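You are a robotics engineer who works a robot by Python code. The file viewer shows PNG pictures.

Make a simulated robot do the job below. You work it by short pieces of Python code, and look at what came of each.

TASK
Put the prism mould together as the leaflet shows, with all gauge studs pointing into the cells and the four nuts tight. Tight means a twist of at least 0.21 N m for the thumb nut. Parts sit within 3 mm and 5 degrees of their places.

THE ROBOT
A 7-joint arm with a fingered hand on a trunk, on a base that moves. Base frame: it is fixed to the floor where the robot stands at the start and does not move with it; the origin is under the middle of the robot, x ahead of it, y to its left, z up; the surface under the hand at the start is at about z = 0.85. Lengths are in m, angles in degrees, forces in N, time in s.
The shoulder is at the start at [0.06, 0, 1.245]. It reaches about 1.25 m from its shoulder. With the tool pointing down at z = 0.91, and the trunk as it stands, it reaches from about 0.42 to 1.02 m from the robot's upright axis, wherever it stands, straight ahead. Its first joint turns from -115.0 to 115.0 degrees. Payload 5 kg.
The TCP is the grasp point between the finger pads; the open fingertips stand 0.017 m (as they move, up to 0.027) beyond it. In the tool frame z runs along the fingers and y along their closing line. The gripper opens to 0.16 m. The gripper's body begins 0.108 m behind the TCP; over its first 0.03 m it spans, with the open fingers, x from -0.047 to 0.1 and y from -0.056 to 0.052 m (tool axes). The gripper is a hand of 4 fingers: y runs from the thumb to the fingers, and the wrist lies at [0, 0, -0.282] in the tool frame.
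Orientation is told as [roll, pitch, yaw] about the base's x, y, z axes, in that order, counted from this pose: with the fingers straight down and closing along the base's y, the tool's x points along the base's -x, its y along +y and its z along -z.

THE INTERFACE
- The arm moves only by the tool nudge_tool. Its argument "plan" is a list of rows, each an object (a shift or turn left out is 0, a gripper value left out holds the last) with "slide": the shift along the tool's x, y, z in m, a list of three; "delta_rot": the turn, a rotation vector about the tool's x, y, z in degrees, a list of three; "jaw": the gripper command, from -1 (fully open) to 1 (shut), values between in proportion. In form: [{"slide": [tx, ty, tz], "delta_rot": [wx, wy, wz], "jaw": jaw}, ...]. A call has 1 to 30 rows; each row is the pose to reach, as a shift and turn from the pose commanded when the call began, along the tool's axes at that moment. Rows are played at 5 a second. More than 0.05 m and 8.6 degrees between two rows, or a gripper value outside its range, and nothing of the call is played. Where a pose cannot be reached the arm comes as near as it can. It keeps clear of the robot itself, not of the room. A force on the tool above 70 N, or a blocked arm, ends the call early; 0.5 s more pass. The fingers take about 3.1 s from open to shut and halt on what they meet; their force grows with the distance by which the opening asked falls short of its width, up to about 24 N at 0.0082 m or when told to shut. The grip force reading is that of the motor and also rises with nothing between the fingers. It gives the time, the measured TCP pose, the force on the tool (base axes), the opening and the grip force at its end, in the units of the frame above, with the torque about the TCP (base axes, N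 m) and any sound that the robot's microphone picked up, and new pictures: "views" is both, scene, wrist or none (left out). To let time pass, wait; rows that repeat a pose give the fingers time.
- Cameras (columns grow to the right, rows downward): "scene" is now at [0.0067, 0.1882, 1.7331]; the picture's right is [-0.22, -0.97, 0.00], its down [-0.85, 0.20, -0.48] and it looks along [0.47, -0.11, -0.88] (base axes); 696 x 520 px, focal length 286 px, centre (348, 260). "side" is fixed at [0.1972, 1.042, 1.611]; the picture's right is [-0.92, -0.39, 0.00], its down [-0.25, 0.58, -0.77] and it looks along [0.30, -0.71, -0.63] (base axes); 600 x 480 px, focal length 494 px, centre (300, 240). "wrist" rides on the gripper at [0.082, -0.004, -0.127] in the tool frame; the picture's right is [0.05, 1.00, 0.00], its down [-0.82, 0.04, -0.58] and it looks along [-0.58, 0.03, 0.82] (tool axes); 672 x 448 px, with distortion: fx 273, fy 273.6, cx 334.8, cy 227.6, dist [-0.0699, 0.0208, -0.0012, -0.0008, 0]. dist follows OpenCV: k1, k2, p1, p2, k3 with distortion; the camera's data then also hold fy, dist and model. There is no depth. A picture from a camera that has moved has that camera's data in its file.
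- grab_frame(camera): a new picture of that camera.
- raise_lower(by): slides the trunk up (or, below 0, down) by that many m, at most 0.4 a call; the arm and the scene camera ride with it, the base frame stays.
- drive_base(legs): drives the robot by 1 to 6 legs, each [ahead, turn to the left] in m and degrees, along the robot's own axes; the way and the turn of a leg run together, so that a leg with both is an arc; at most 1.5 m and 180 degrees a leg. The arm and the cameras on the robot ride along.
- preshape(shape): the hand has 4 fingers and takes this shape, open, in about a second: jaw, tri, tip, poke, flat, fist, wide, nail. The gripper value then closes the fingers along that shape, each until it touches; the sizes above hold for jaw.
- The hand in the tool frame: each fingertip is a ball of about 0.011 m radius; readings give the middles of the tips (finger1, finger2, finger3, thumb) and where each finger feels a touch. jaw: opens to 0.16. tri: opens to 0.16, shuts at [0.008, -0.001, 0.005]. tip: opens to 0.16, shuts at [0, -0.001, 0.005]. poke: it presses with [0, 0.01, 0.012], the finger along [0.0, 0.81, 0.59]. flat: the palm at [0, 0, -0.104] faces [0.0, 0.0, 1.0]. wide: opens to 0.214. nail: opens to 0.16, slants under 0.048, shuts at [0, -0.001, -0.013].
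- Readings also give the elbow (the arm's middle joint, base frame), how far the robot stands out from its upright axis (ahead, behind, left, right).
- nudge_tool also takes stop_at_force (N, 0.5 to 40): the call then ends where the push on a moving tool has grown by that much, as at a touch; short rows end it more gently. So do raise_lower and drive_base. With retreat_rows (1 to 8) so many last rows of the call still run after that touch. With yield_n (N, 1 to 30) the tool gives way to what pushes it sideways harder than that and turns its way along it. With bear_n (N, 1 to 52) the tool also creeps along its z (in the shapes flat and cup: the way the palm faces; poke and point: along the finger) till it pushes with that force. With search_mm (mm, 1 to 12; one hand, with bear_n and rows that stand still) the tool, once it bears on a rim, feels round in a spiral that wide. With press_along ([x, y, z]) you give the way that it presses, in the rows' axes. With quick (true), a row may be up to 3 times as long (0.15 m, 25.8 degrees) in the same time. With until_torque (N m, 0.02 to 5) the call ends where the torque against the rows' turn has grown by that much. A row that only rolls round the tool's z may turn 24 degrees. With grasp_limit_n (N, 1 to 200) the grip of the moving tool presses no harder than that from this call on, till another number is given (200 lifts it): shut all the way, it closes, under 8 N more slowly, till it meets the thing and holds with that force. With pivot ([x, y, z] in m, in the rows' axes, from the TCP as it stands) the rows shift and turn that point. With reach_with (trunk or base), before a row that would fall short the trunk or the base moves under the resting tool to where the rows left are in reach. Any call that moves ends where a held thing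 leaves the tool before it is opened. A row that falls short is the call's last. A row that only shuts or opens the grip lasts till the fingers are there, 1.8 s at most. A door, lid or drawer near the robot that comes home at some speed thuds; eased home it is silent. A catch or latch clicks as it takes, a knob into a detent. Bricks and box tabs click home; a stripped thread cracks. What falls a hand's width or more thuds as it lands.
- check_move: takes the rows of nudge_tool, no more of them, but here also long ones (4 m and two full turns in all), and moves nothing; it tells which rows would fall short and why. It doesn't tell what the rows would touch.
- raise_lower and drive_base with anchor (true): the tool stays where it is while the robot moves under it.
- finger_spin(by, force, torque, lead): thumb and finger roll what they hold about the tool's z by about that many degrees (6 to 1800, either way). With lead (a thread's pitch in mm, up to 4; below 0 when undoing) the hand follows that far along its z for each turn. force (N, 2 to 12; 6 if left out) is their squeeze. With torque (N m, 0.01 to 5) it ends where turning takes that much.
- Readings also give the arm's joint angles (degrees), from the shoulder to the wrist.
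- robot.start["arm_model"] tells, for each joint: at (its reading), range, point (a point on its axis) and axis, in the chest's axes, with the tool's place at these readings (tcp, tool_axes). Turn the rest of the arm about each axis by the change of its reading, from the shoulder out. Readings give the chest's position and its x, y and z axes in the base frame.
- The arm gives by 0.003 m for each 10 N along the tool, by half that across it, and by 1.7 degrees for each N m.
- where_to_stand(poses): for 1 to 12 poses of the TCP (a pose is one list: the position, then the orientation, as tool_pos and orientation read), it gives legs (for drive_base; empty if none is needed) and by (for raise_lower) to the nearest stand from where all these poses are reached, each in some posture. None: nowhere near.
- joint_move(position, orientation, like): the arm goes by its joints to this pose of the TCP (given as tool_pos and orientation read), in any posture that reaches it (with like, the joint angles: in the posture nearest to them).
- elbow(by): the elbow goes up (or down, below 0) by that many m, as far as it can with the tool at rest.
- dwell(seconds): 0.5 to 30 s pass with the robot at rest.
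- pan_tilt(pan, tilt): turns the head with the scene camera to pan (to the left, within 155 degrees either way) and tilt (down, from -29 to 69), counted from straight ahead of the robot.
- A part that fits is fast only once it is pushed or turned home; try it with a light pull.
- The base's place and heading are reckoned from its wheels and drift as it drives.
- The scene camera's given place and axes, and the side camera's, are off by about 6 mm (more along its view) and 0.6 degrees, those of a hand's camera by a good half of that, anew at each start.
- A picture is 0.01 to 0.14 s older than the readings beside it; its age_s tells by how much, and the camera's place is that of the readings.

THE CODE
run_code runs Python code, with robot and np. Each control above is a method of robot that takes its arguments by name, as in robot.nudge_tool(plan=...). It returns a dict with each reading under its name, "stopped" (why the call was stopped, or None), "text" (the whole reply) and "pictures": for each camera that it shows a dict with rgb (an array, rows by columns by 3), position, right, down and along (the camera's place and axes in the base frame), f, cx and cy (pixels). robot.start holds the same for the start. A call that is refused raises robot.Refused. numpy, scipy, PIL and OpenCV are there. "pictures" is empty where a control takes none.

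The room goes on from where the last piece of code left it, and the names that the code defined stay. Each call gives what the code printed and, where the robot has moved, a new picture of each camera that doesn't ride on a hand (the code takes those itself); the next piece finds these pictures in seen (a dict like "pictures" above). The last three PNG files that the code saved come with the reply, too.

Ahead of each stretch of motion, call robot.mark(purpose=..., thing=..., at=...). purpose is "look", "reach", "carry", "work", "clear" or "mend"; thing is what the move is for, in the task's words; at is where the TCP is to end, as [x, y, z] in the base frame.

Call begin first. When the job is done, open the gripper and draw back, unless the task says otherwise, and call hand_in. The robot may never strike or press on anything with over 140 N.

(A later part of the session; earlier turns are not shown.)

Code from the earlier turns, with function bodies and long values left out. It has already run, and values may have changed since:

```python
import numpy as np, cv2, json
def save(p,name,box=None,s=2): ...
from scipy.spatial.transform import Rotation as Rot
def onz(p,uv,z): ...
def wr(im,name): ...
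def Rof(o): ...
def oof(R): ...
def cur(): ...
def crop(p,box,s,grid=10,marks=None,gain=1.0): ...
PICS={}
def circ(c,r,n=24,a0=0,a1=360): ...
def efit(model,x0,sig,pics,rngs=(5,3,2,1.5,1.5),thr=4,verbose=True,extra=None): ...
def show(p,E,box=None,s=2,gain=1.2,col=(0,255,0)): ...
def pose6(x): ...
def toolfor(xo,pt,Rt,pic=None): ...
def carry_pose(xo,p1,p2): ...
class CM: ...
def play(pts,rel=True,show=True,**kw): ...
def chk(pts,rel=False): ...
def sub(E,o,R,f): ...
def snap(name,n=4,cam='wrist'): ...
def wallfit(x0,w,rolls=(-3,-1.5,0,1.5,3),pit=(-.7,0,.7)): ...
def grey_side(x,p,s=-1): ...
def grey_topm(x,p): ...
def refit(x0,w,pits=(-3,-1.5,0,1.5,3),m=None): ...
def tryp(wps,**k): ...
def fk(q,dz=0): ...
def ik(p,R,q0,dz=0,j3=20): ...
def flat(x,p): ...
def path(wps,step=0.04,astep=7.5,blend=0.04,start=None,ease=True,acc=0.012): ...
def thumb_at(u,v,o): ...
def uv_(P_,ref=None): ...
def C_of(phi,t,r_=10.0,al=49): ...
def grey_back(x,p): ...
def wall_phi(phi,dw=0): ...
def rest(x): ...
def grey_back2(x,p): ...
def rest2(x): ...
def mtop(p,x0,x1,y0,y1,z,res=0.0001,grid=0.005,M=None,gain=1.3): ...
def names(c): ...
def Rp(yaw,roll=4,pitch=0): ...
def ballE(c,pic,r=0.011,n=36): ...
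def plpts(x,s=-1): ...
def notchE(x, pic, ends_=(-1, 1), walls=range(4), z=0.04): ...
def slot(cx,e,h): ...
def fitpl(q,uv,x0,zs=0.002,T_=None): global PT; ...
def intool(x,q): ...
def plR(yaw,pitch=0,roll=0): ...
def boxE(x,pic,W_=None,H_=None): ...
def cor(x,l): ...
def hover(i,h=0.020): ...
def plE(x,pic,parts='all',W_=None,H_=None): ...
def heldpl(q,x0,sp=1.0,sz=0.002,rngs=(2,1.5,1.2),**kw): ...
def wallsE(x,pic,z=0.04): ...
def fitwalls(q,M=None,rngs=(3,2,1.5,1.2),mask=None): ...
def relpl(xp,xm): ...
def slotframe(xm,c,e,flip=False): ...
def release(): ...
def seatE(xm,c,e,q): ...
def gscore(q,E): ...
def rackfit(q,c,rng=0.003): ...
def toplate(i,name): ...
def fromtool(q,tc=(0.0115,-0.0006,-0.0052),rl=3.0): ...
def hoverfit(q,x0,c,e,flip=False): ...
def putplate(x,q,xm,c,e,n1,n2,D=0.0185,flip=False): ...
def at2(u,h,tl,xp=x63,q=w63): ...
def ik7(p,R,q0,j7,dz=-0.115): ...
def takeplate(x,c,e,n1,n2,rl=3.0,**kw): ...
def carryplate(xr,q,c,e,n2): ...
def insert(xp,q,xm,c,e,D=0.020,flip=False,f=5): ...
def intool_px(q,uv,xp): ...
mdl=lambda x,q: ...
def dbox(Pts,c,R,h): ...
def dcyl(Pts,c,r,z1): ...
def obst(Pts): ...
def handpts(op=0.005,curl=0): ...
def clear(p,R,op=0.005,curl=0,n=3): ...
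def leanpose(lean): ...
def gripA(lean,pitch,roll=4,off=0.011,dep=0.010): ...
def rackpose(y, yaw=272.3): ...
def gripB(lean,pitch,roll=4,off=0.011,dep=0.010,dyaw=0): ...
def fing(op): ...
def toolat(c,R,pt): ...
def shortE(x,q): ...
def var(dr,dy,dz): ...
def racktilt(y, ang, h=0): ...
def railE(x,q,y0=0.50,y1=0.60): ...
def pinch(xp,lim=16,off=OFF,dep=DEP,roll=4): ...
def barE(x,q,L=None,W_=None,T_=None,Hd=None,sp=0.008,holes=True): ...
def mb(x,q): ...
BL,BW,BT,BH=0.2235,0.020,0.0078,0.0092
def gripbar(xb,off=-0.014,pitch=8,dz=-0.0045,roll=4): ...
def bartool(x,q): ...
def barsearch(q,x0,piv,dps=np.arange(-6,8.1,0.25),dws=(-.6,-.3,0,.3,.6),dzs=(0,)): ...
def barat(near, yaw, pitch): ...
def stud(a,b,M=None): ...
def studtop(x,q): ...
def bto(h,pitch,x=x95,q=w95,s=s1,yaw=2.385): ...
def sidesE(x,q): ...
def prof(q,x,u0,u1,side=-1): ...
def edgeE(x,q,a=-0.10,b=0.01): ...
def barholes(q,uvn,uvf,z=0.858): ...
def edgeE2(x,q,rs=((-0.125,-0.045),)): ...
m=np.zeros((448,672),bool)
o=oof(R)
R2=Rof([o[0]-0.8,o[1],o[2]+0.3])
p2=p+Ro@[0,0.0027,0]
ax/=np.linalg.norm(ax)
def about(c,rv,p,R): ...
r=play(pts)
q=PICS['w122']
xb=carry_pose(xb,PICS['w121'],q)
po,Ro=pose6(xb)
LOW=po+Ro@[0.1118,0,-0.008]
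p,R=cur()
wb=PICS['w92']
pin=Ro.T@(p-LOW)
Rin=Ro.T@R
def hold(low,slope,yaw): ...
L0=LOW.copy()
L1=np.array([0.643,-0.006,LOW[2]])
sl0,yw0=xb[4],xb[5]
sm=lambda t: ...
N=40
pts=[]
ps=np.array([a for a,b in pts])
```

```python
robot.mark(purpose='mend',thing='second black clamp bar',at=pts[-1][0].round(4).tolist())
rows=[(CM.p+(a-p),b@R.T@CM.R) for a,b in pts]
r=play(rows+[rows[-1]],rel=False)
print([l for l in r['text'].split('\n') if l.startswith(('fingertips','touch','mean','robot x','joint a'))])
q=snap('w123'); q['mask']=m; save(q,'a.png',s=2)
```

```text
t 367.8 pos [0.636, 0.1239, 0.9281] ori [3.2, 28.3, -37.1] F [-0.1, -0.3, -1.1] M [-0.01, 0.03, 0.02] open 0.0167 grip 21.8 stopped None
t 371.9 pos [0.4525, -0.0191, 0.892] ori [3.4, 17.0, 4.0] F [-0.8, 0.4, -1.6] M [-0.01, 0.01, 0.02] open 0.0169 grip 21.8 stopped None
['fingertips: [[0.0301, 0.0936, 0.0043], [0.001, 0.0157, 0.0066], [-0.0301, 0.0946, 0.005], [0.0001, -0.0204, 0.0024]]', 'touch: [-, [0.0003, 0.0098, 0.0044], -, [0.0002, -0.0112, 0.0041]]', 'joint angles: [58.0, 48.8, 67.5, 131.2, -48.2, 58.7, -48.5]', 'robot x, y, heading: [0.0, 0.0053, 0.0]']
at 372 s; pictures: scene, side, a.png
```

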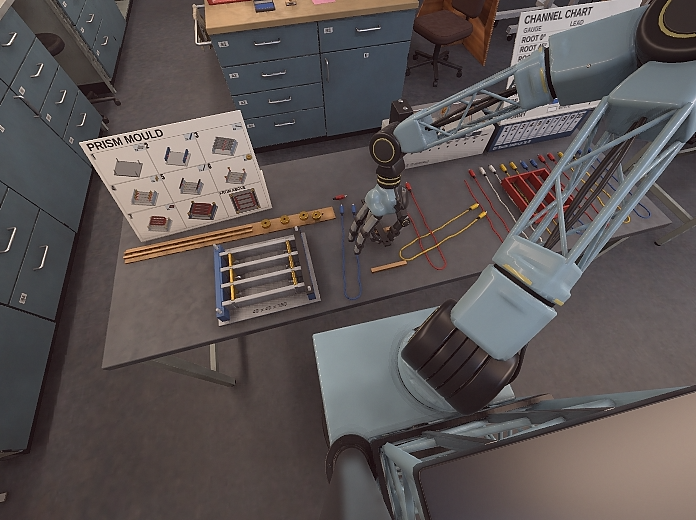

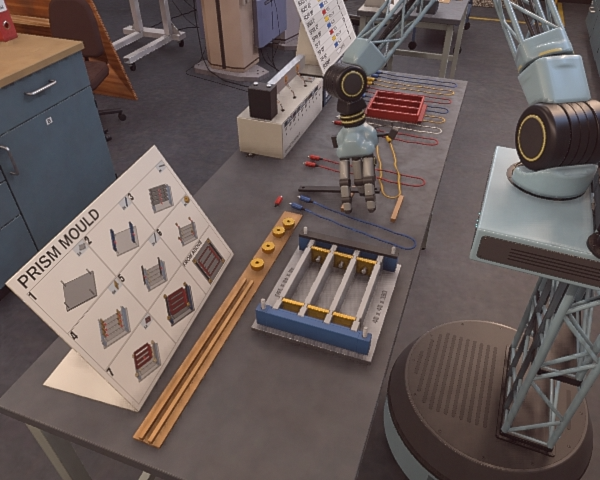

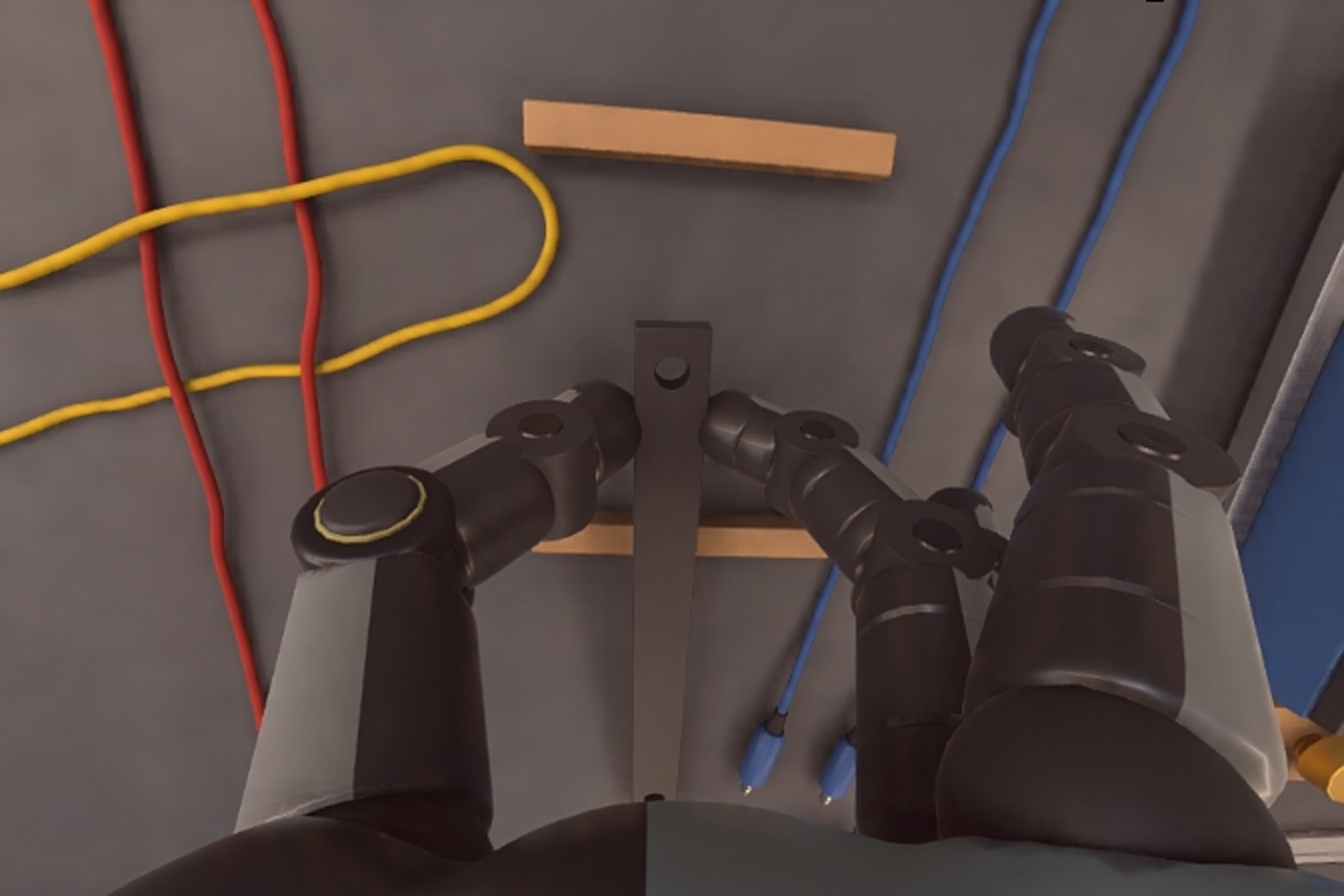

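```python
q=PICS['w123']; x0=carry_pose(xb,PICS['w122'],q)
xb=efit(barE,x0,[.002,.002,.002,.5,.5,1],[q],rngs=(2,1.5,1.2),thr=2); bartool(xb,q)
po,Ro=pose6(xb); LOW=po+Ro@[0.1118,0,-0.008]; print('low',LOW)
wr(crop(q,(260,235,430,295),7,gain=1.3),'a.png')
for z in (0.862,0.864): print(z,onz(q,np.array([[305,262.5],[305,277.],[365,263.7],[365,278.3]]),z).round(4))
print('foot',onz(q,np.array([[305,255.5],[365,257.]]),0.850).round(4))
```

```text
fit [ 0.5336 -0.0152  0.8774 -0.0406  9.588   4.224 ] 
 sd [0.0002 0.0001 0.0006 0.4921 0.2292 0.0578] n 82 med 0.38 inl 0.74
tips in bar [[-84.4, 17.6, -5.0], [-83.4, -18.7, -3.1]] bar rot in tool [-3.55 -7.2   0.69]
low [ 0.6422 -0.0072  0.8509]
0.862 [[ 0.4966 -0.0359  0.862 ]
 [ 0.5082 -0.0351  0.862 ]
 [ 0.4946  0.0071  0.862 ]
 [ 0.5064  0.0088  0.862 ]]
0.864 [[ 0.4957 -0.0359  0.864 ]
 [ 0.5071 -0.0351  0.864 ]
 [ 0.4936  0.0066  0.864 ]
 [ 0.5053  0.0083  0.864 ]]
foot [[ 0.4967 -0.0363  0.85  ]
 [ 0.4947  0.0092  0.85  ]]
at 372 s; pictures: a.png
```

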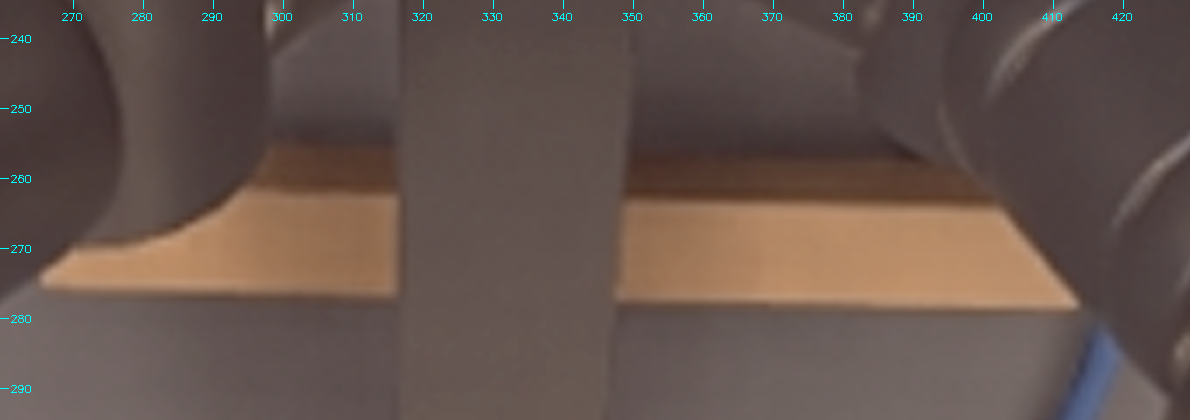

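```python
p,R=cur(); ax=Ro[:,1].copy(); ax[2]=0; ax/=np.linalg.norm(ax)
sl=np.degrees(np.arctan((0.862-0.850)/0.135)); da=sl-np.degrees(np.arcsin((po[2]-0.004-0.854)/0.1118))
da=sl-xb[4]; print(sl,da)
pts=[about(LOW,ax*da*s,p,R) for s in (0.2,0.55,0.85,1,1.03,1.03,1.03)]
r=play(pts,stop_at_force=4); print([l for l in r['text'].split('\n') if l.startswith(('touch','mean'))])
```

```text
5.079607860014574 -4.5083601564874165
t 373.5 pos [0.4501, -0.0192, 0.8766] ori [3.5, 12.4, 4.0] F [-0.1, -0.3, -1.4] M [-0.01, -0.02, 0.0] open 0.0169 grip 22.3 stopped None
['mean force: [0.43, -0.04, -1.62]', 'touch: [-, [-0.0006, 0.009, 0.0044], -, [0.0006, -0.0111, 0.0047]]']
at 374 s; pictures: scene, side
```

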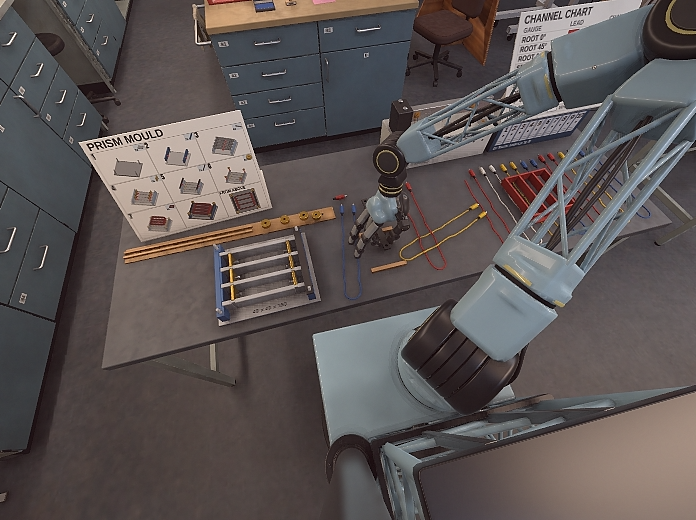

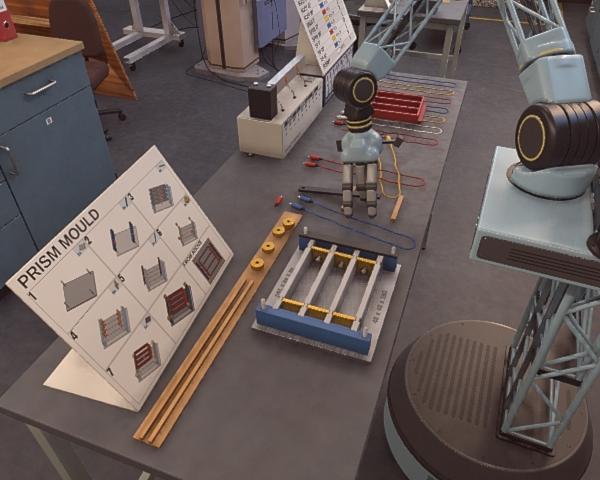

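```python
p,R=cur(); p1=p-[0,0,0.0015]
r=play([(p1,R),(p1,R),(p1,R),(p1,R,0.034),(p1,R,0.034)])
q=snap('w124'); q['mask']=m
x0=np.r_[LOW+plR(xb[5],5.1)@[-0.1118,0,0.008],0,5.1,xb[5]]
xb=efit(barE,x0,[.002,.002,.002,.5,.5,1],[q],rngs=(3,2,1.5,1.2),thr=2); bartool(xb,q)
pg,Rg=gripbar(xb,off=-0.0085,pitch=8.5,dz=-0.0035,roll=4)
robot.mark(purpose='reach',thing='second black clamp bar',at=pg.round(4).tolist())
p,R=cur(); zt=0.862+0.014+0.005+0.006
pts=path([(np.r_[p[:2]+[0.018,0.001],zt+0.002],R,0.034),(np.r_[pg[:2],zt+0.002],Rg,0.034),(pg+[0,0,0.003],Rg,0.03)],step=0.02,blend=0.006)
print(len(pts),chk(pts,True),np.array([a[0] for a in pts]).round(4))
```

```text
t 375.8 pos [0.4485, -0.0192, 0.8758] ori [3.5, 12.4, 4.0] F [-1.2, -0.4, 0.4] M [0.02, 0.02, 0.0] open 0.0337 grip 0.1 stopped None
fit [ 0.5321 -0.0149  0.8683 -0.1285  4.6185  4.1361] 
 sd [0.0002 0.0001 0.0006 0.4929 0.2292 0.0558] n 80 med 0.29 inl 0.8
tips in bar [[-83.1, 30.4, -3.2], [-84.2, -28.5, -5.0]] bar rot in tool [-3.79 -7.82  0.58]
7 every row is in reach [[ 0.4565 -0.0191  0.8808]
 [ 0.4696 -0.0184  0.8885]
 [ 0.4872 -0.0174  0.889 ]
 [ 0.5069 -0.0163  0.889 ]
 [ 0.5207 -0.0155  0.8886]
 [ 0.5241 -0.0153  0.8816]
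 [ 0.5241 -0.0153  0.8734]]
at 376 s; pictures: scene, side
```

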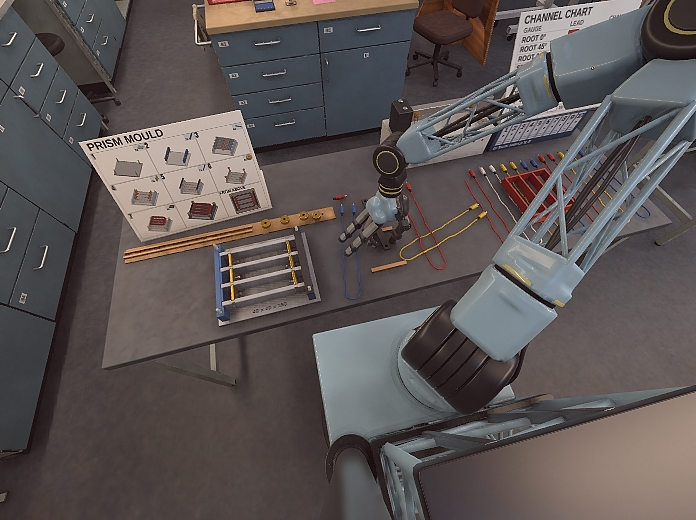

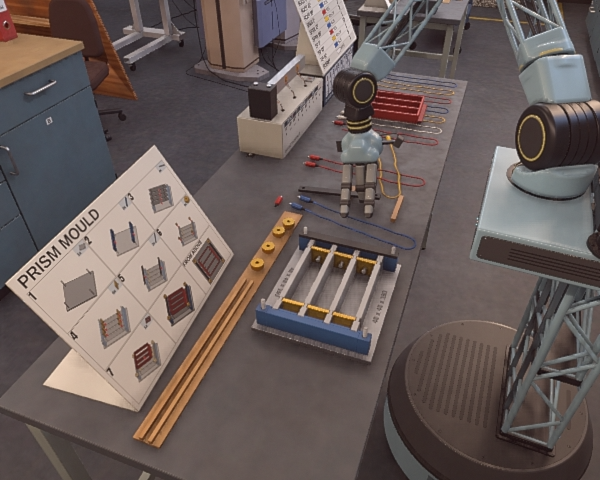

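```python
r=play(pts+[pts[-1]])
q=snap('w125'); save(q,'a.png',s=2)
xb=efit(barE,xb,[.002,.002,.002,.5,.5,1],[q],rngs=(4,3,2,1.5,1.2),thr=2); bartool(xb,q)
wr(show(q,barE(xb,q,sp=0.015),(270,0,410,360),s=3,gain=1.6),'b.png')
print((q['tips']@q['Rt'].T+q['tcp']).round(4))
```

```text
t 377.8 pos [0.5236, -0.0138, 0.8724] ori [3.7, 8.5, 4.0] F [-0.5, -1.5, 0.2] M [-0.01, 0.0, -0.01] open 0.0293 grip 0.0 stopped None
fit [ 0.532  -0.0154  0.8683 -0.204   4.5141  4.1233] 
 sd [0.0002 0.0001 0.0004 0.4804 0.2748 0.0502] n 85 med 0.23 inl 0.78
tips in bar [[-8.4, 25.6, -0.7], [-9.5, -27.2, -2.2]] bar rot in tool [-4.08 -3.96  0.31]
[[ 0.4891  0.1062  0.9003]
 [ 0.5217  0.0094  0.8682]
 [ 0.5481  0.1069  0.8883]
 [ 0.5243 -0.0432  0.8669]]
at 378 s; pictures: scene, side, a.png, b.png
```

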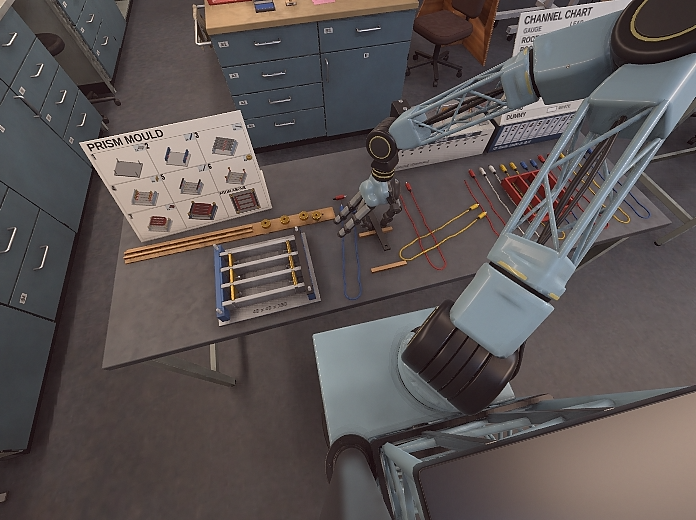

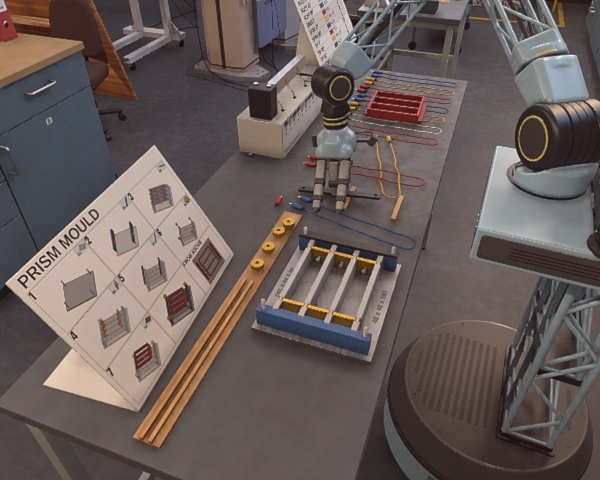

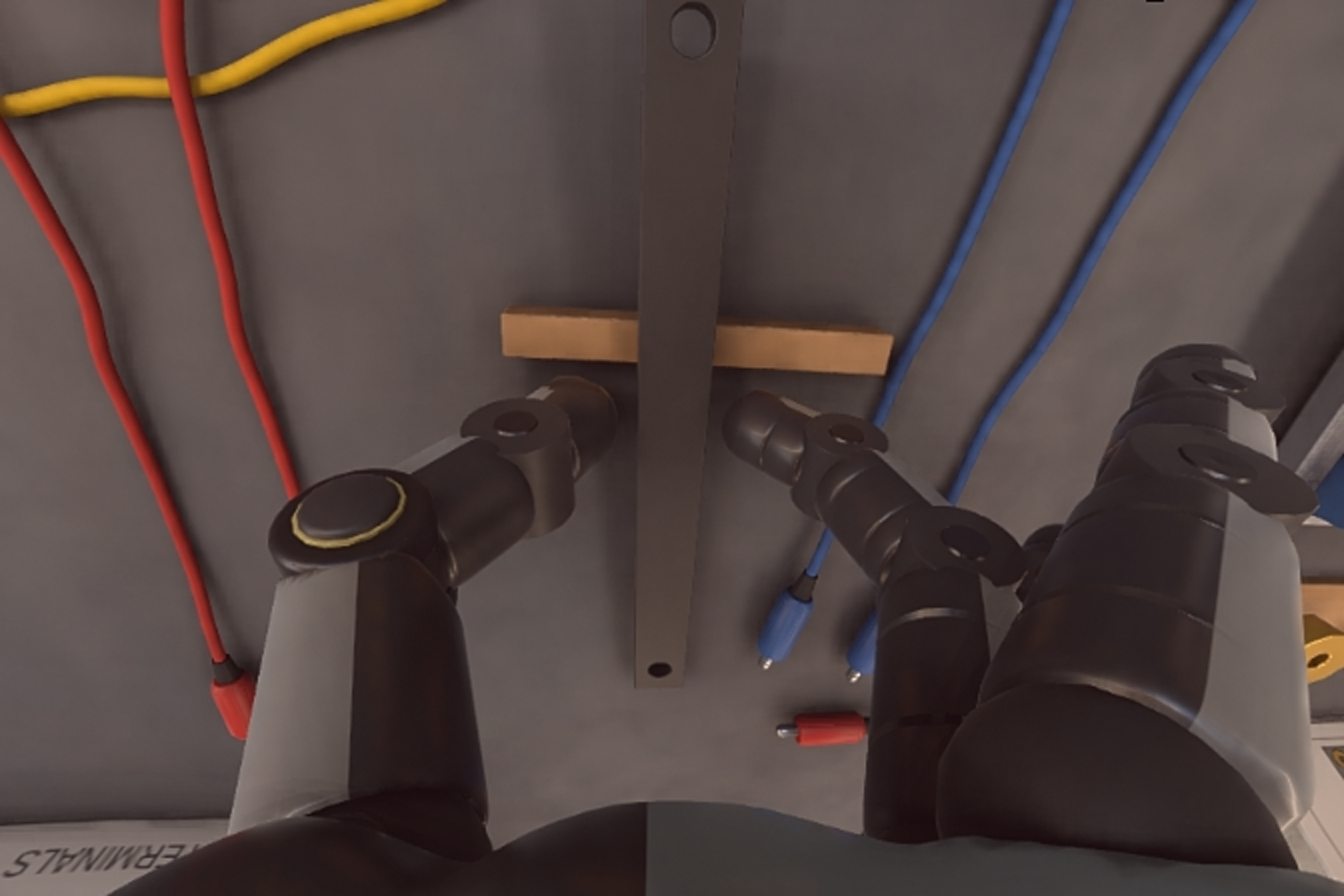

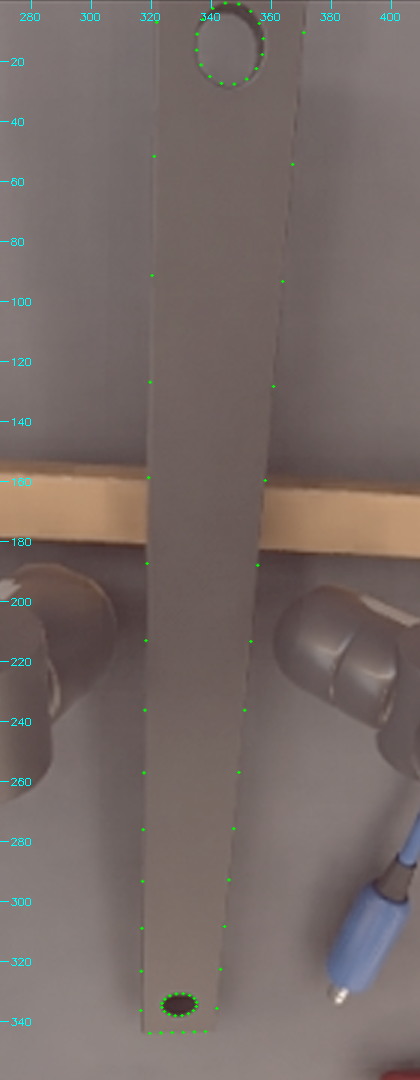

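```python
p,R=cur(); o=oof(R); R2=Rof([o[0]-0.8,o[1],o[2]+0.1]); p2=p+[0.0005,0,-0.0025]
r=play([(p2,R2,0.03),(p2,R2,0.03),(p2,R2,0.0),(p2,R2,0.0)],grasp_limit_n=22)
print([l for l in r['text'].split('\n') if l.startswith(('fingertips','touch','mean'))])
q=snap('w126'); xb=efit(barE,xb,[.002,.002,.002,1.5,.7,1],[q],rngs=(3,2,1.5,1.2),thr=2); bartool(xb,q)
assert r['gripper_force']>18
robot.mark(purpose='carry',thing='second black clamp bar',at=[0.410,0.466,0.915])
p,R=cur()
r=play([(p+[0,0,d],R) for d in (0.002,0.007,0.014,0.021,0.025,0.026,0.026,0.026)])
print([l for l in r['text'].split('\n') if l.startswith(('fingertips','touch','mean'))])
q=snap('w127'); save(q,'a.png',s=2)
PIV=np.array([-0.0085,0,-0.004]); xb=barsearch(q,carry_pose(xb,PICS['w126'],q),PIV)
wr(show(q,barE(xb,q,sp=0.015),(270,0,410,360),s=3,gain=1.6),'b.png')
```

```text
t 380.0 pos [0.5231, -0.0143, 0.8708] ori [3.1, 8.2, 3.9] F [0.6, -1.1, -0.4] M [-0.02, -0.03, 0.03] open 0.0169 grip 22.1 stopped None
['mean force: [0.06, -0.74, 2.57]', 'fingertips: [[0.0305, 0.1105, -0.0022], [-0.0007, 0.0181, 0.0062], [-0.0297, 0.1078, -0.0013], [0.0001, -0.0191, 0.0027]]', 'touch: [-, [-0.0005, 0.0102, 0.0048], -, [-0.0013, -0.0103, 0.005]]']
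fit [ 0.532  -0.0151  0.8674 -0.703   4.2483  4.1155] 
 sd [0.0002 0.0001 0.0005 1.1369 0.3166 0.0516] n 81 med 0.3 inl 0.8
tips in bar [[-6.6, 18.8, -3.1], [-7.4, -18.5, -2.0]] bar rot in tool [-3.81 -3.81  0.32]
t 381.8 pos [0.5236, -0.0144, 0.8967] ori [3.1, 8.1, 4.0] F [-0.2, -0.3, -2.4] M [0.0, 0.0, 0.02] open 0.0169 grip 22.4 stopped None
['mean force: [-0.35, -0.18, -2.6]', 'fingertips: [[0.0297, 0.0949, 0.0041], [-0.0007, 0.0181, 0.0062], [-0.0301, 0.0933, 0.0035], [0.0001, -0.0191, 0.0027]]', 'touch: [-, [0.0001, 0.01, 0.0054], -, [0.0003, -0.0098, 0.0042]]']
fit [ 0.5322 -0.0148  0.8943 -0.2684  7.5057  4.0622] 
 sd [0.0001 0.0001 0.0004 0.8602 0.2545 0.0445] n 76 med 0.18 inl 0.92
tips in bar [[-6.7, 18.9, -4.2], [-7.6, -18.4, -2.9]] bar rot in tool [-3.45 -0.7   0.2 ]
at 382 s; pictures: scene, side, a.png, b.png
```

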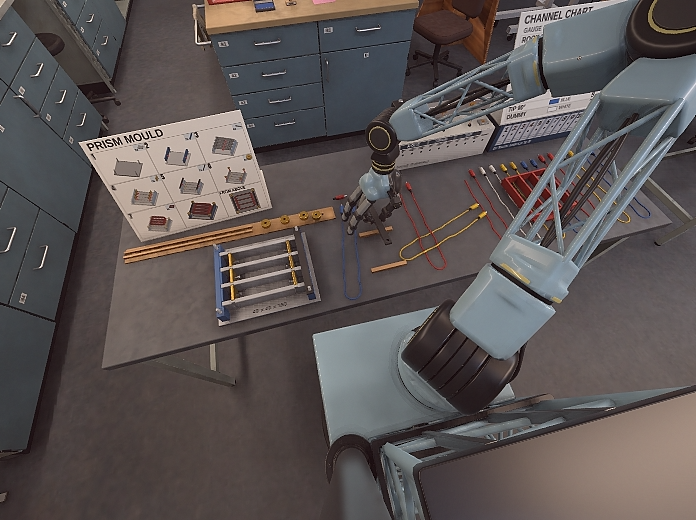

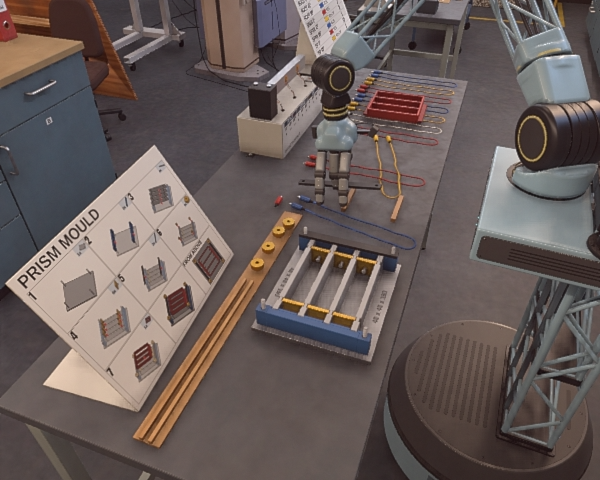

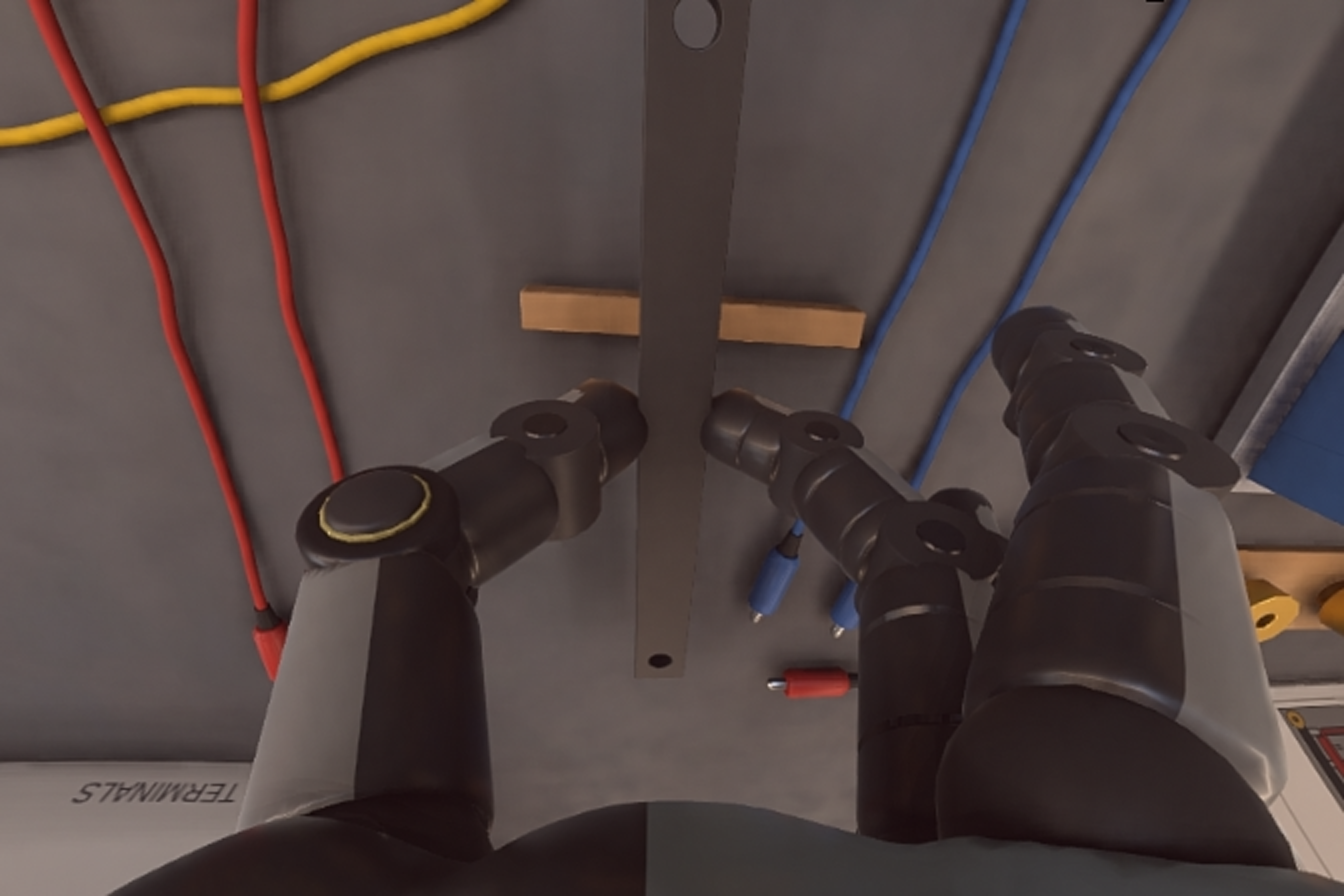

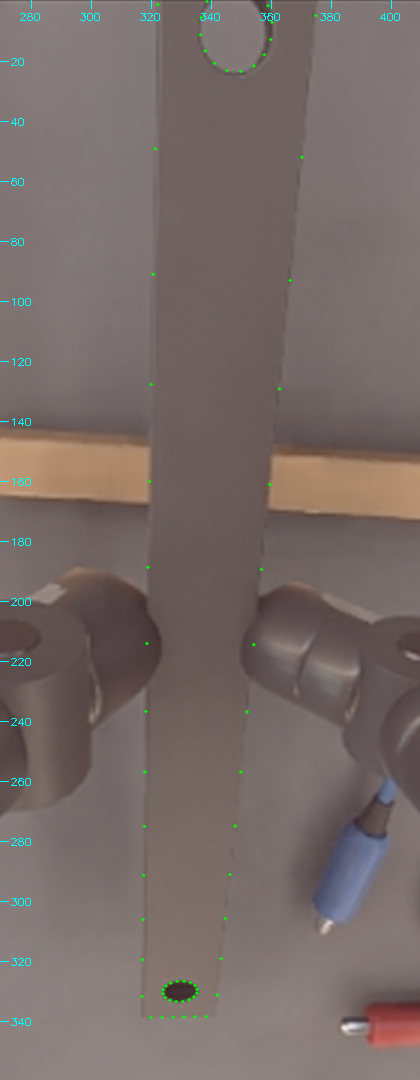

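```python
q=PICS['w127']
NL=stud(-1,1); print(NL,stud(1,1))
pb,Rb=barat(np.r_[NL[:2],0.938],2.38,-0.4)
pT,RT=toolfor(xb,pb,Rb,q); print(pT,oof(RT))
robot.mark(purpose='carry',thing='second black clamp bar',at=(pT-[0,0,0.024]).round(4).tolist())
p,R=cur()
wps=[([0.50,0.08,0.965],Rof([3.2,3,3.3])),([0.43,0.40,0.968],RT),(pT,RT)]
pts=path(wps,step=0.034,blend=0.05,acc=0.008,start=(CM.p,CM.R))
print(len(pts),chk(pts),[clear(a,b,0.017,1,1)[0] for a,b,_ in pts[::2]])
r=play(pts+[pts[-1]]*2,rel=False)
print([l for l in r['text'].split('\n') if l.startswith(('fingertips','touch','mean','joint a'))])
q=snap('w128'); save(q,'a.png',s=2)
xb=barsearch(q,carry_pose(xb,PICS['w127'],q),PIV)
wr(show(q,np.vstack([barE(xb,q,sp=0.015),studtop(NL,q)]),(300,0,400,80),s=10,gain=1.6),'b.png')
```

```text
[0.3181 0.4619 0.9268] [0.518  0.4699 0.9268]
[0.4106 0.4662 0.9473] [3.4505 0.3093 2.2189]
18 every row is in reach [(34.7, 'table', 15), (64.2, 'table', 15), (43.9, 'stud', 30), (33.3, 'stud', 30), (46.5, 'blue', 0), (45.9, 'grey', 15), (46.5, 'grey', 15), (44.0, 'grey', 15), (30.4, 'blue', 0)]
t 386.0 pos [0.4108, 0.4662, 0.9468] ori [3.5, 0.1, 2.1] F [-0.9, -0.1, -1.9] M [0.04, 0.01, 0.01] open 0.0169 grip 22.0 stopped None
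['mean force: [0.09, -0.03, -3.13]', 'fingertips: [[0.0297, 0.0949, 0.0041], [-0.0007, 0.0181, 0.0062], [-0.0301, 0.0933, 0.0035], [0.0001, -0.0191, 0.0027]]', 'touch: [-, [-0.0003, 0.0104, 0.0046], -, [0.0003, -0.0107, 0.0047]]', 'joint angles: [-4.2, 42.6, 62.7, 116.7, -49.2, 49.0, 2.3]']
fit [ 0.4187  0.4652  0.9442 -0.0961  7.5601  1.9638] 
 sd [0.0001 0.0001 0.0004 0.9109 0.2099 0.0428] n 68 med 0.19 inl 0.87
tips in bar [[-6.6, 19.0, -3.6], [-7.5, -18.3, -2.7]] bar rot in tool [-3.73  7.41 -0.5 ]
at 386 s; pictures: scene, side, a.png, b.png
```

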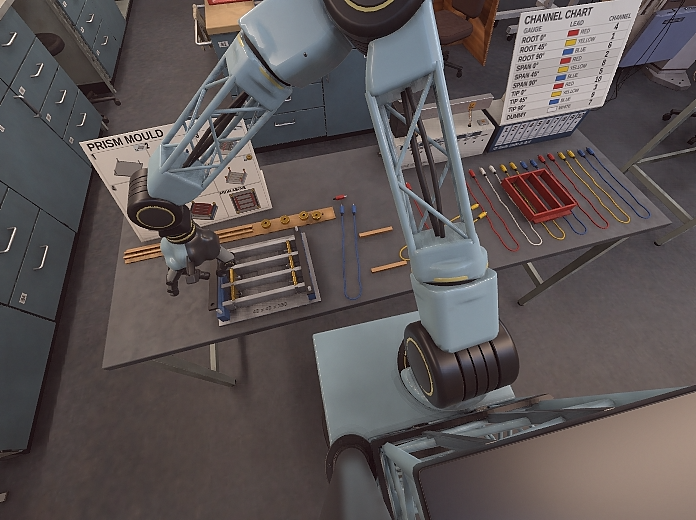

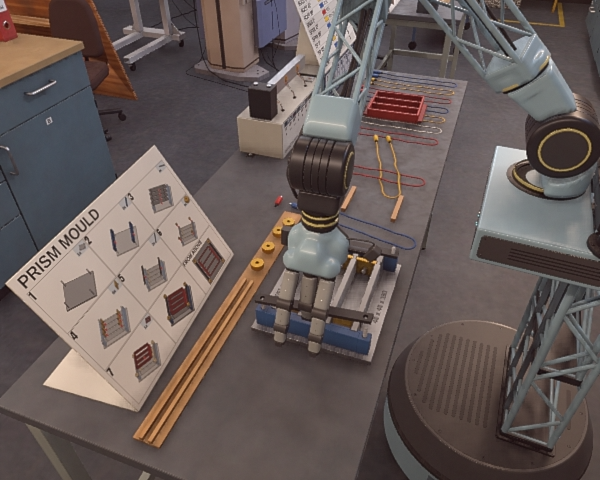

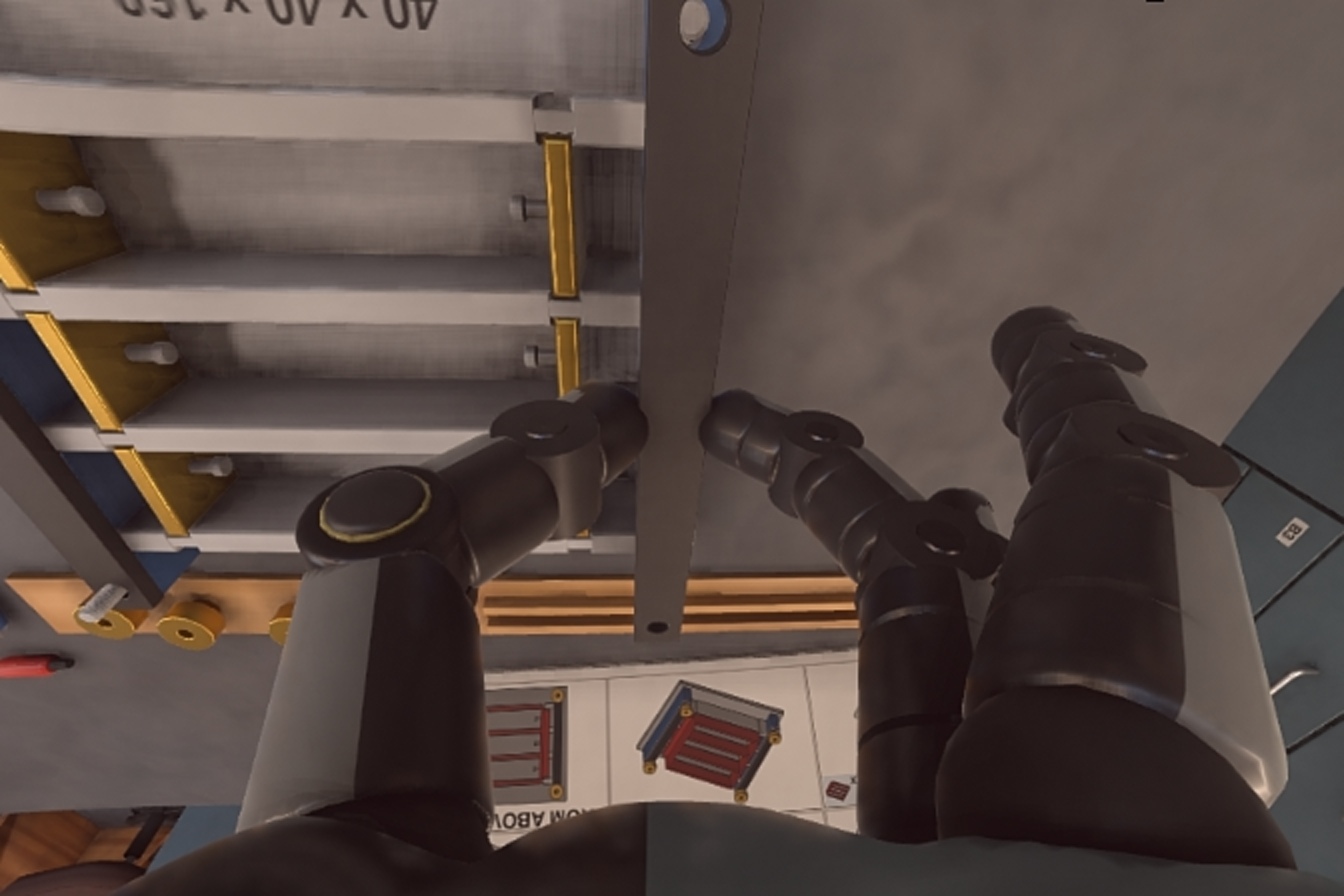

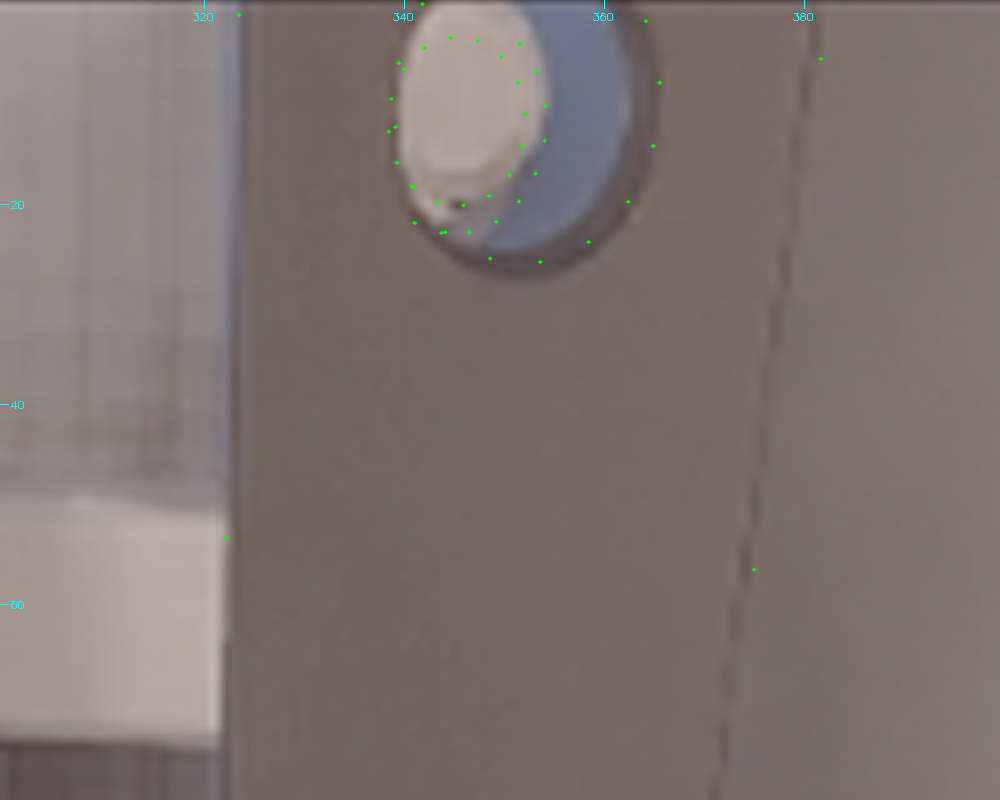

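```python
q=PICS['w128']
qs=snap('sd128',cam='side')
E=np.vstack([barE(xb,qs,sp=0.015),circ(stud(1,1),0.004,10),circ(stud(-1,1),0.004,10)])
wr(np.vstack([crop(qs,(240,280,390,350),9,gain=1.5),show(qs,E,(240,280,390,350),s=9,gain=1.5)]),'a.png')
wr(crop(q,(305,295,355,330),20,gain=1.6),'b.png')
po,Ro=pose6(xb); print('far hole underside',po+Ro@[0.1,0,-BT],'near',po+Ro@[-0.1,0,-BT])
```

```text
far hole underside [0.5168 0.4685 0.9233] near [0.3186 0.4617 0.9496]
at 386 s; pictures: a.png, b.png
```

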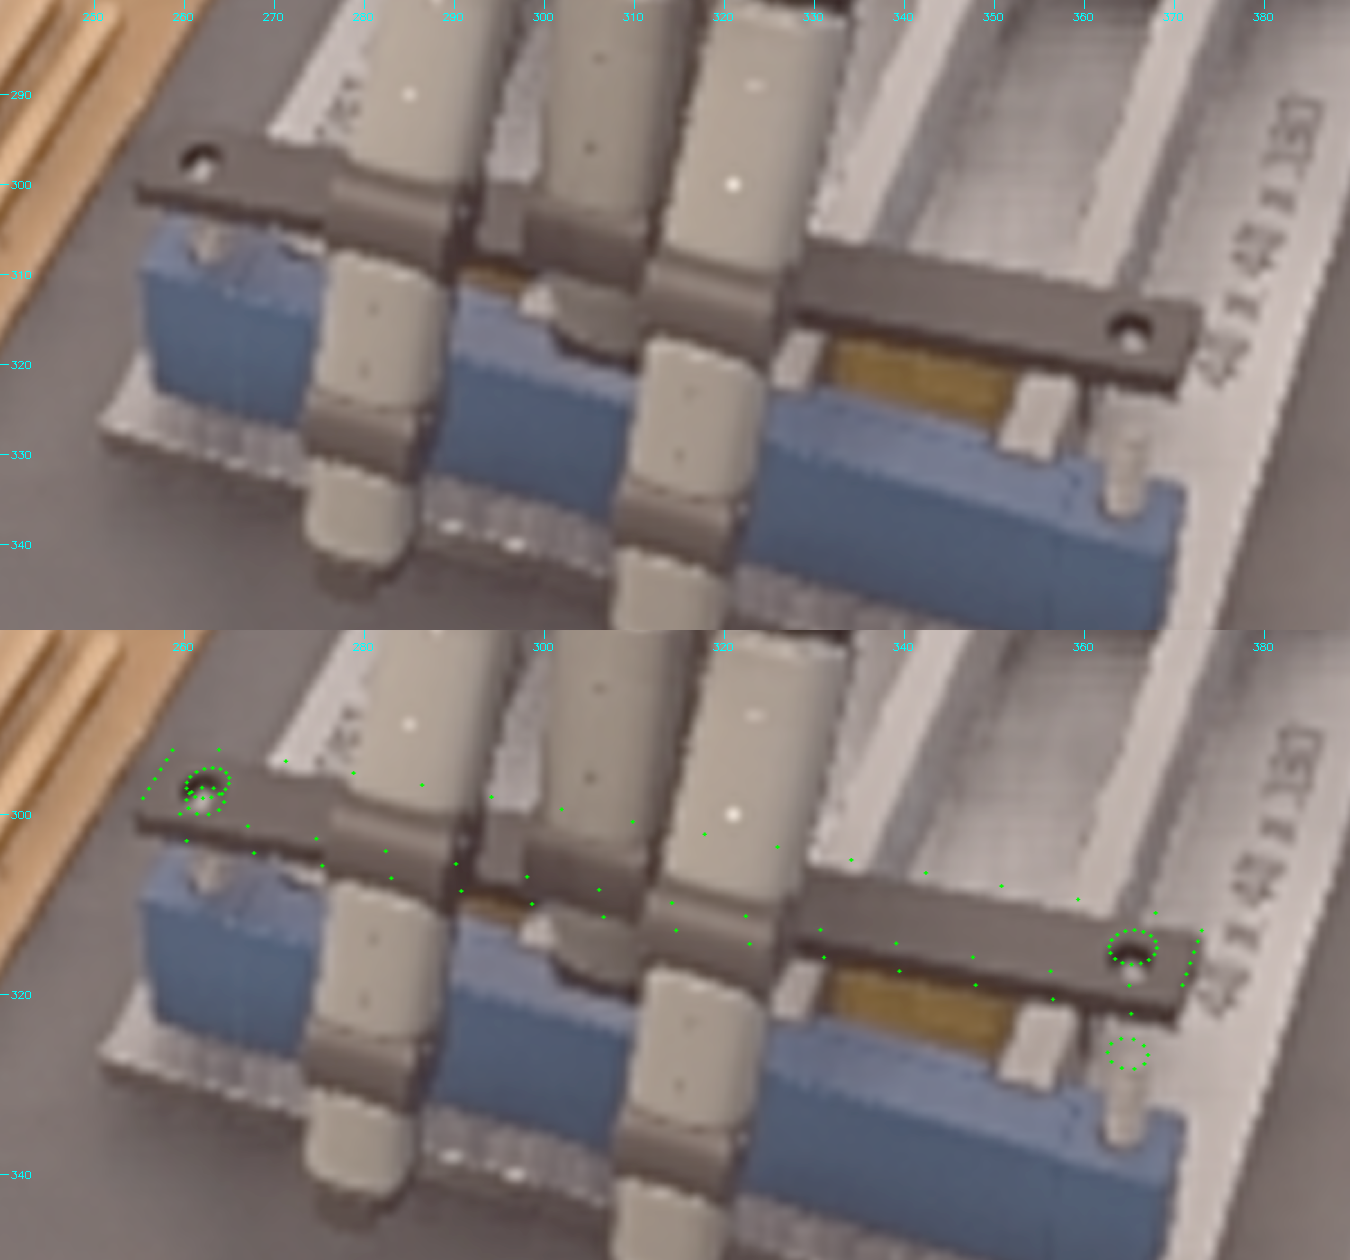

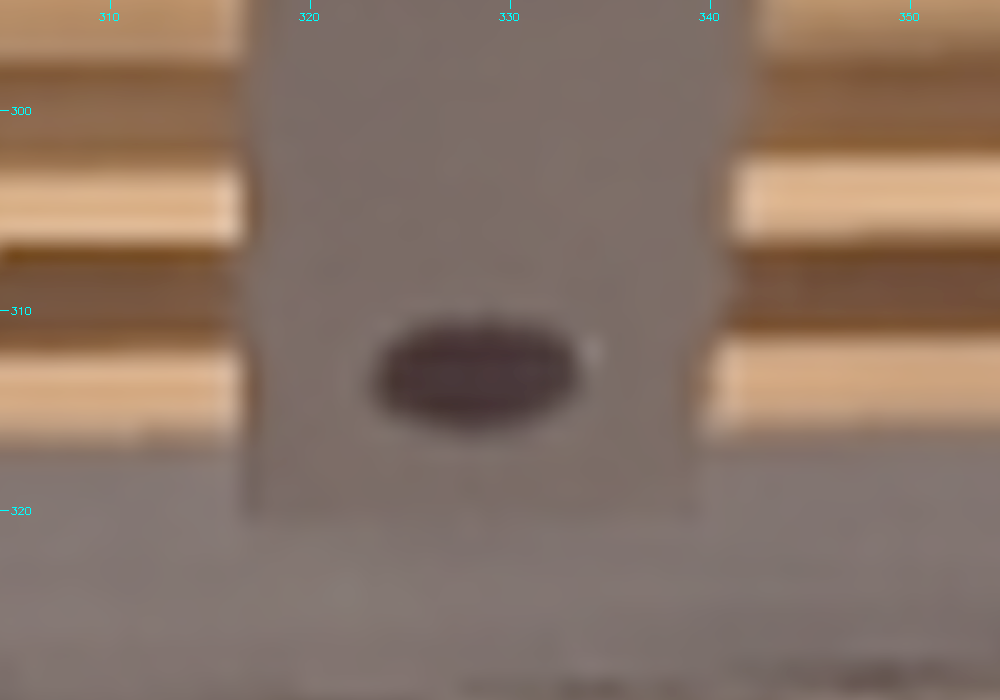

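```python
q=PICS['w128']
mk=np.zeros((448,672),np.uint8)
for poly in ([(322,0),(672,0),(672,448),(316,448),(316,320)],[(318,190),(285,190),(240,200),(205,232),(165,235),(145,270),(110,420),(110,448),(318,448)]):
    cv2.fillPoly(mk,[np.array(poly,np.int32)],1)
mk=cv2.dilate(mk,np.ones((5,5),np.uint8))>0
xm=fitwalls(q,mask=mk)
q2=dict(q); xs=efit(lambda x,q: np.vstack([circ(x,0.003,12,-100,110)[:],circ(x-[0,0,0.001],0.004,10,10,130)]),stud(-1,1,xm)+[-0.0015,0,0],[.002,.002,.0003],[q2],rngs=(2,1.5,1.2),thr=2)
print('studs by walls',stud(-1,1,xm),stud(1,1,xm),'near stud seen',xs)
po,Ro=pose6(xb); print('far hole underside',po+Ro@[0.1,0,-BT],'near',po+Ro@[-0.1,0,-BT])
wr(show(q,np.vstack([barE(xb,q,sp=0.015),studtop(xs,q)]),(325,0,375,35),s=20,gain=1.3),'b.png')
wr(show(q,wallsE(xm,q),(0,20,340,300),s=3.5,gain=1.3),'a.png')
```

```text
fit [ 0.4223  0.3476  0.8637  2.3804 -0.0192 -0.0331  0.0001  0.0003 -0.0003 -0.0002  0.0003  0.0004 -0.0005 -0.0003] 
 sd [0.0002 0.0003 0.0003 0.0409 0.0852 0.0912 0.0002 0.0002 0.0002 0.0003 0.0003 0.0002 0.0003 0.0003] n 194 med 0.34 inl 0.7
fit [0.3166 0.462  0.9257] 
 sd [0.0001 0.0001 0.0003] n 16 med 0.29 inl 0.69
studs by walls [0.3175 0.4613 0.9257] [0.5174 0.4696 0.9257] near stud seen [0.3166 0.462  0.9257]
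far hole underside [0.5168 0.4685 0.9233] near [0.3186 0.4617 0.9496]
at 386 s; pictures: b.png, a.png
```

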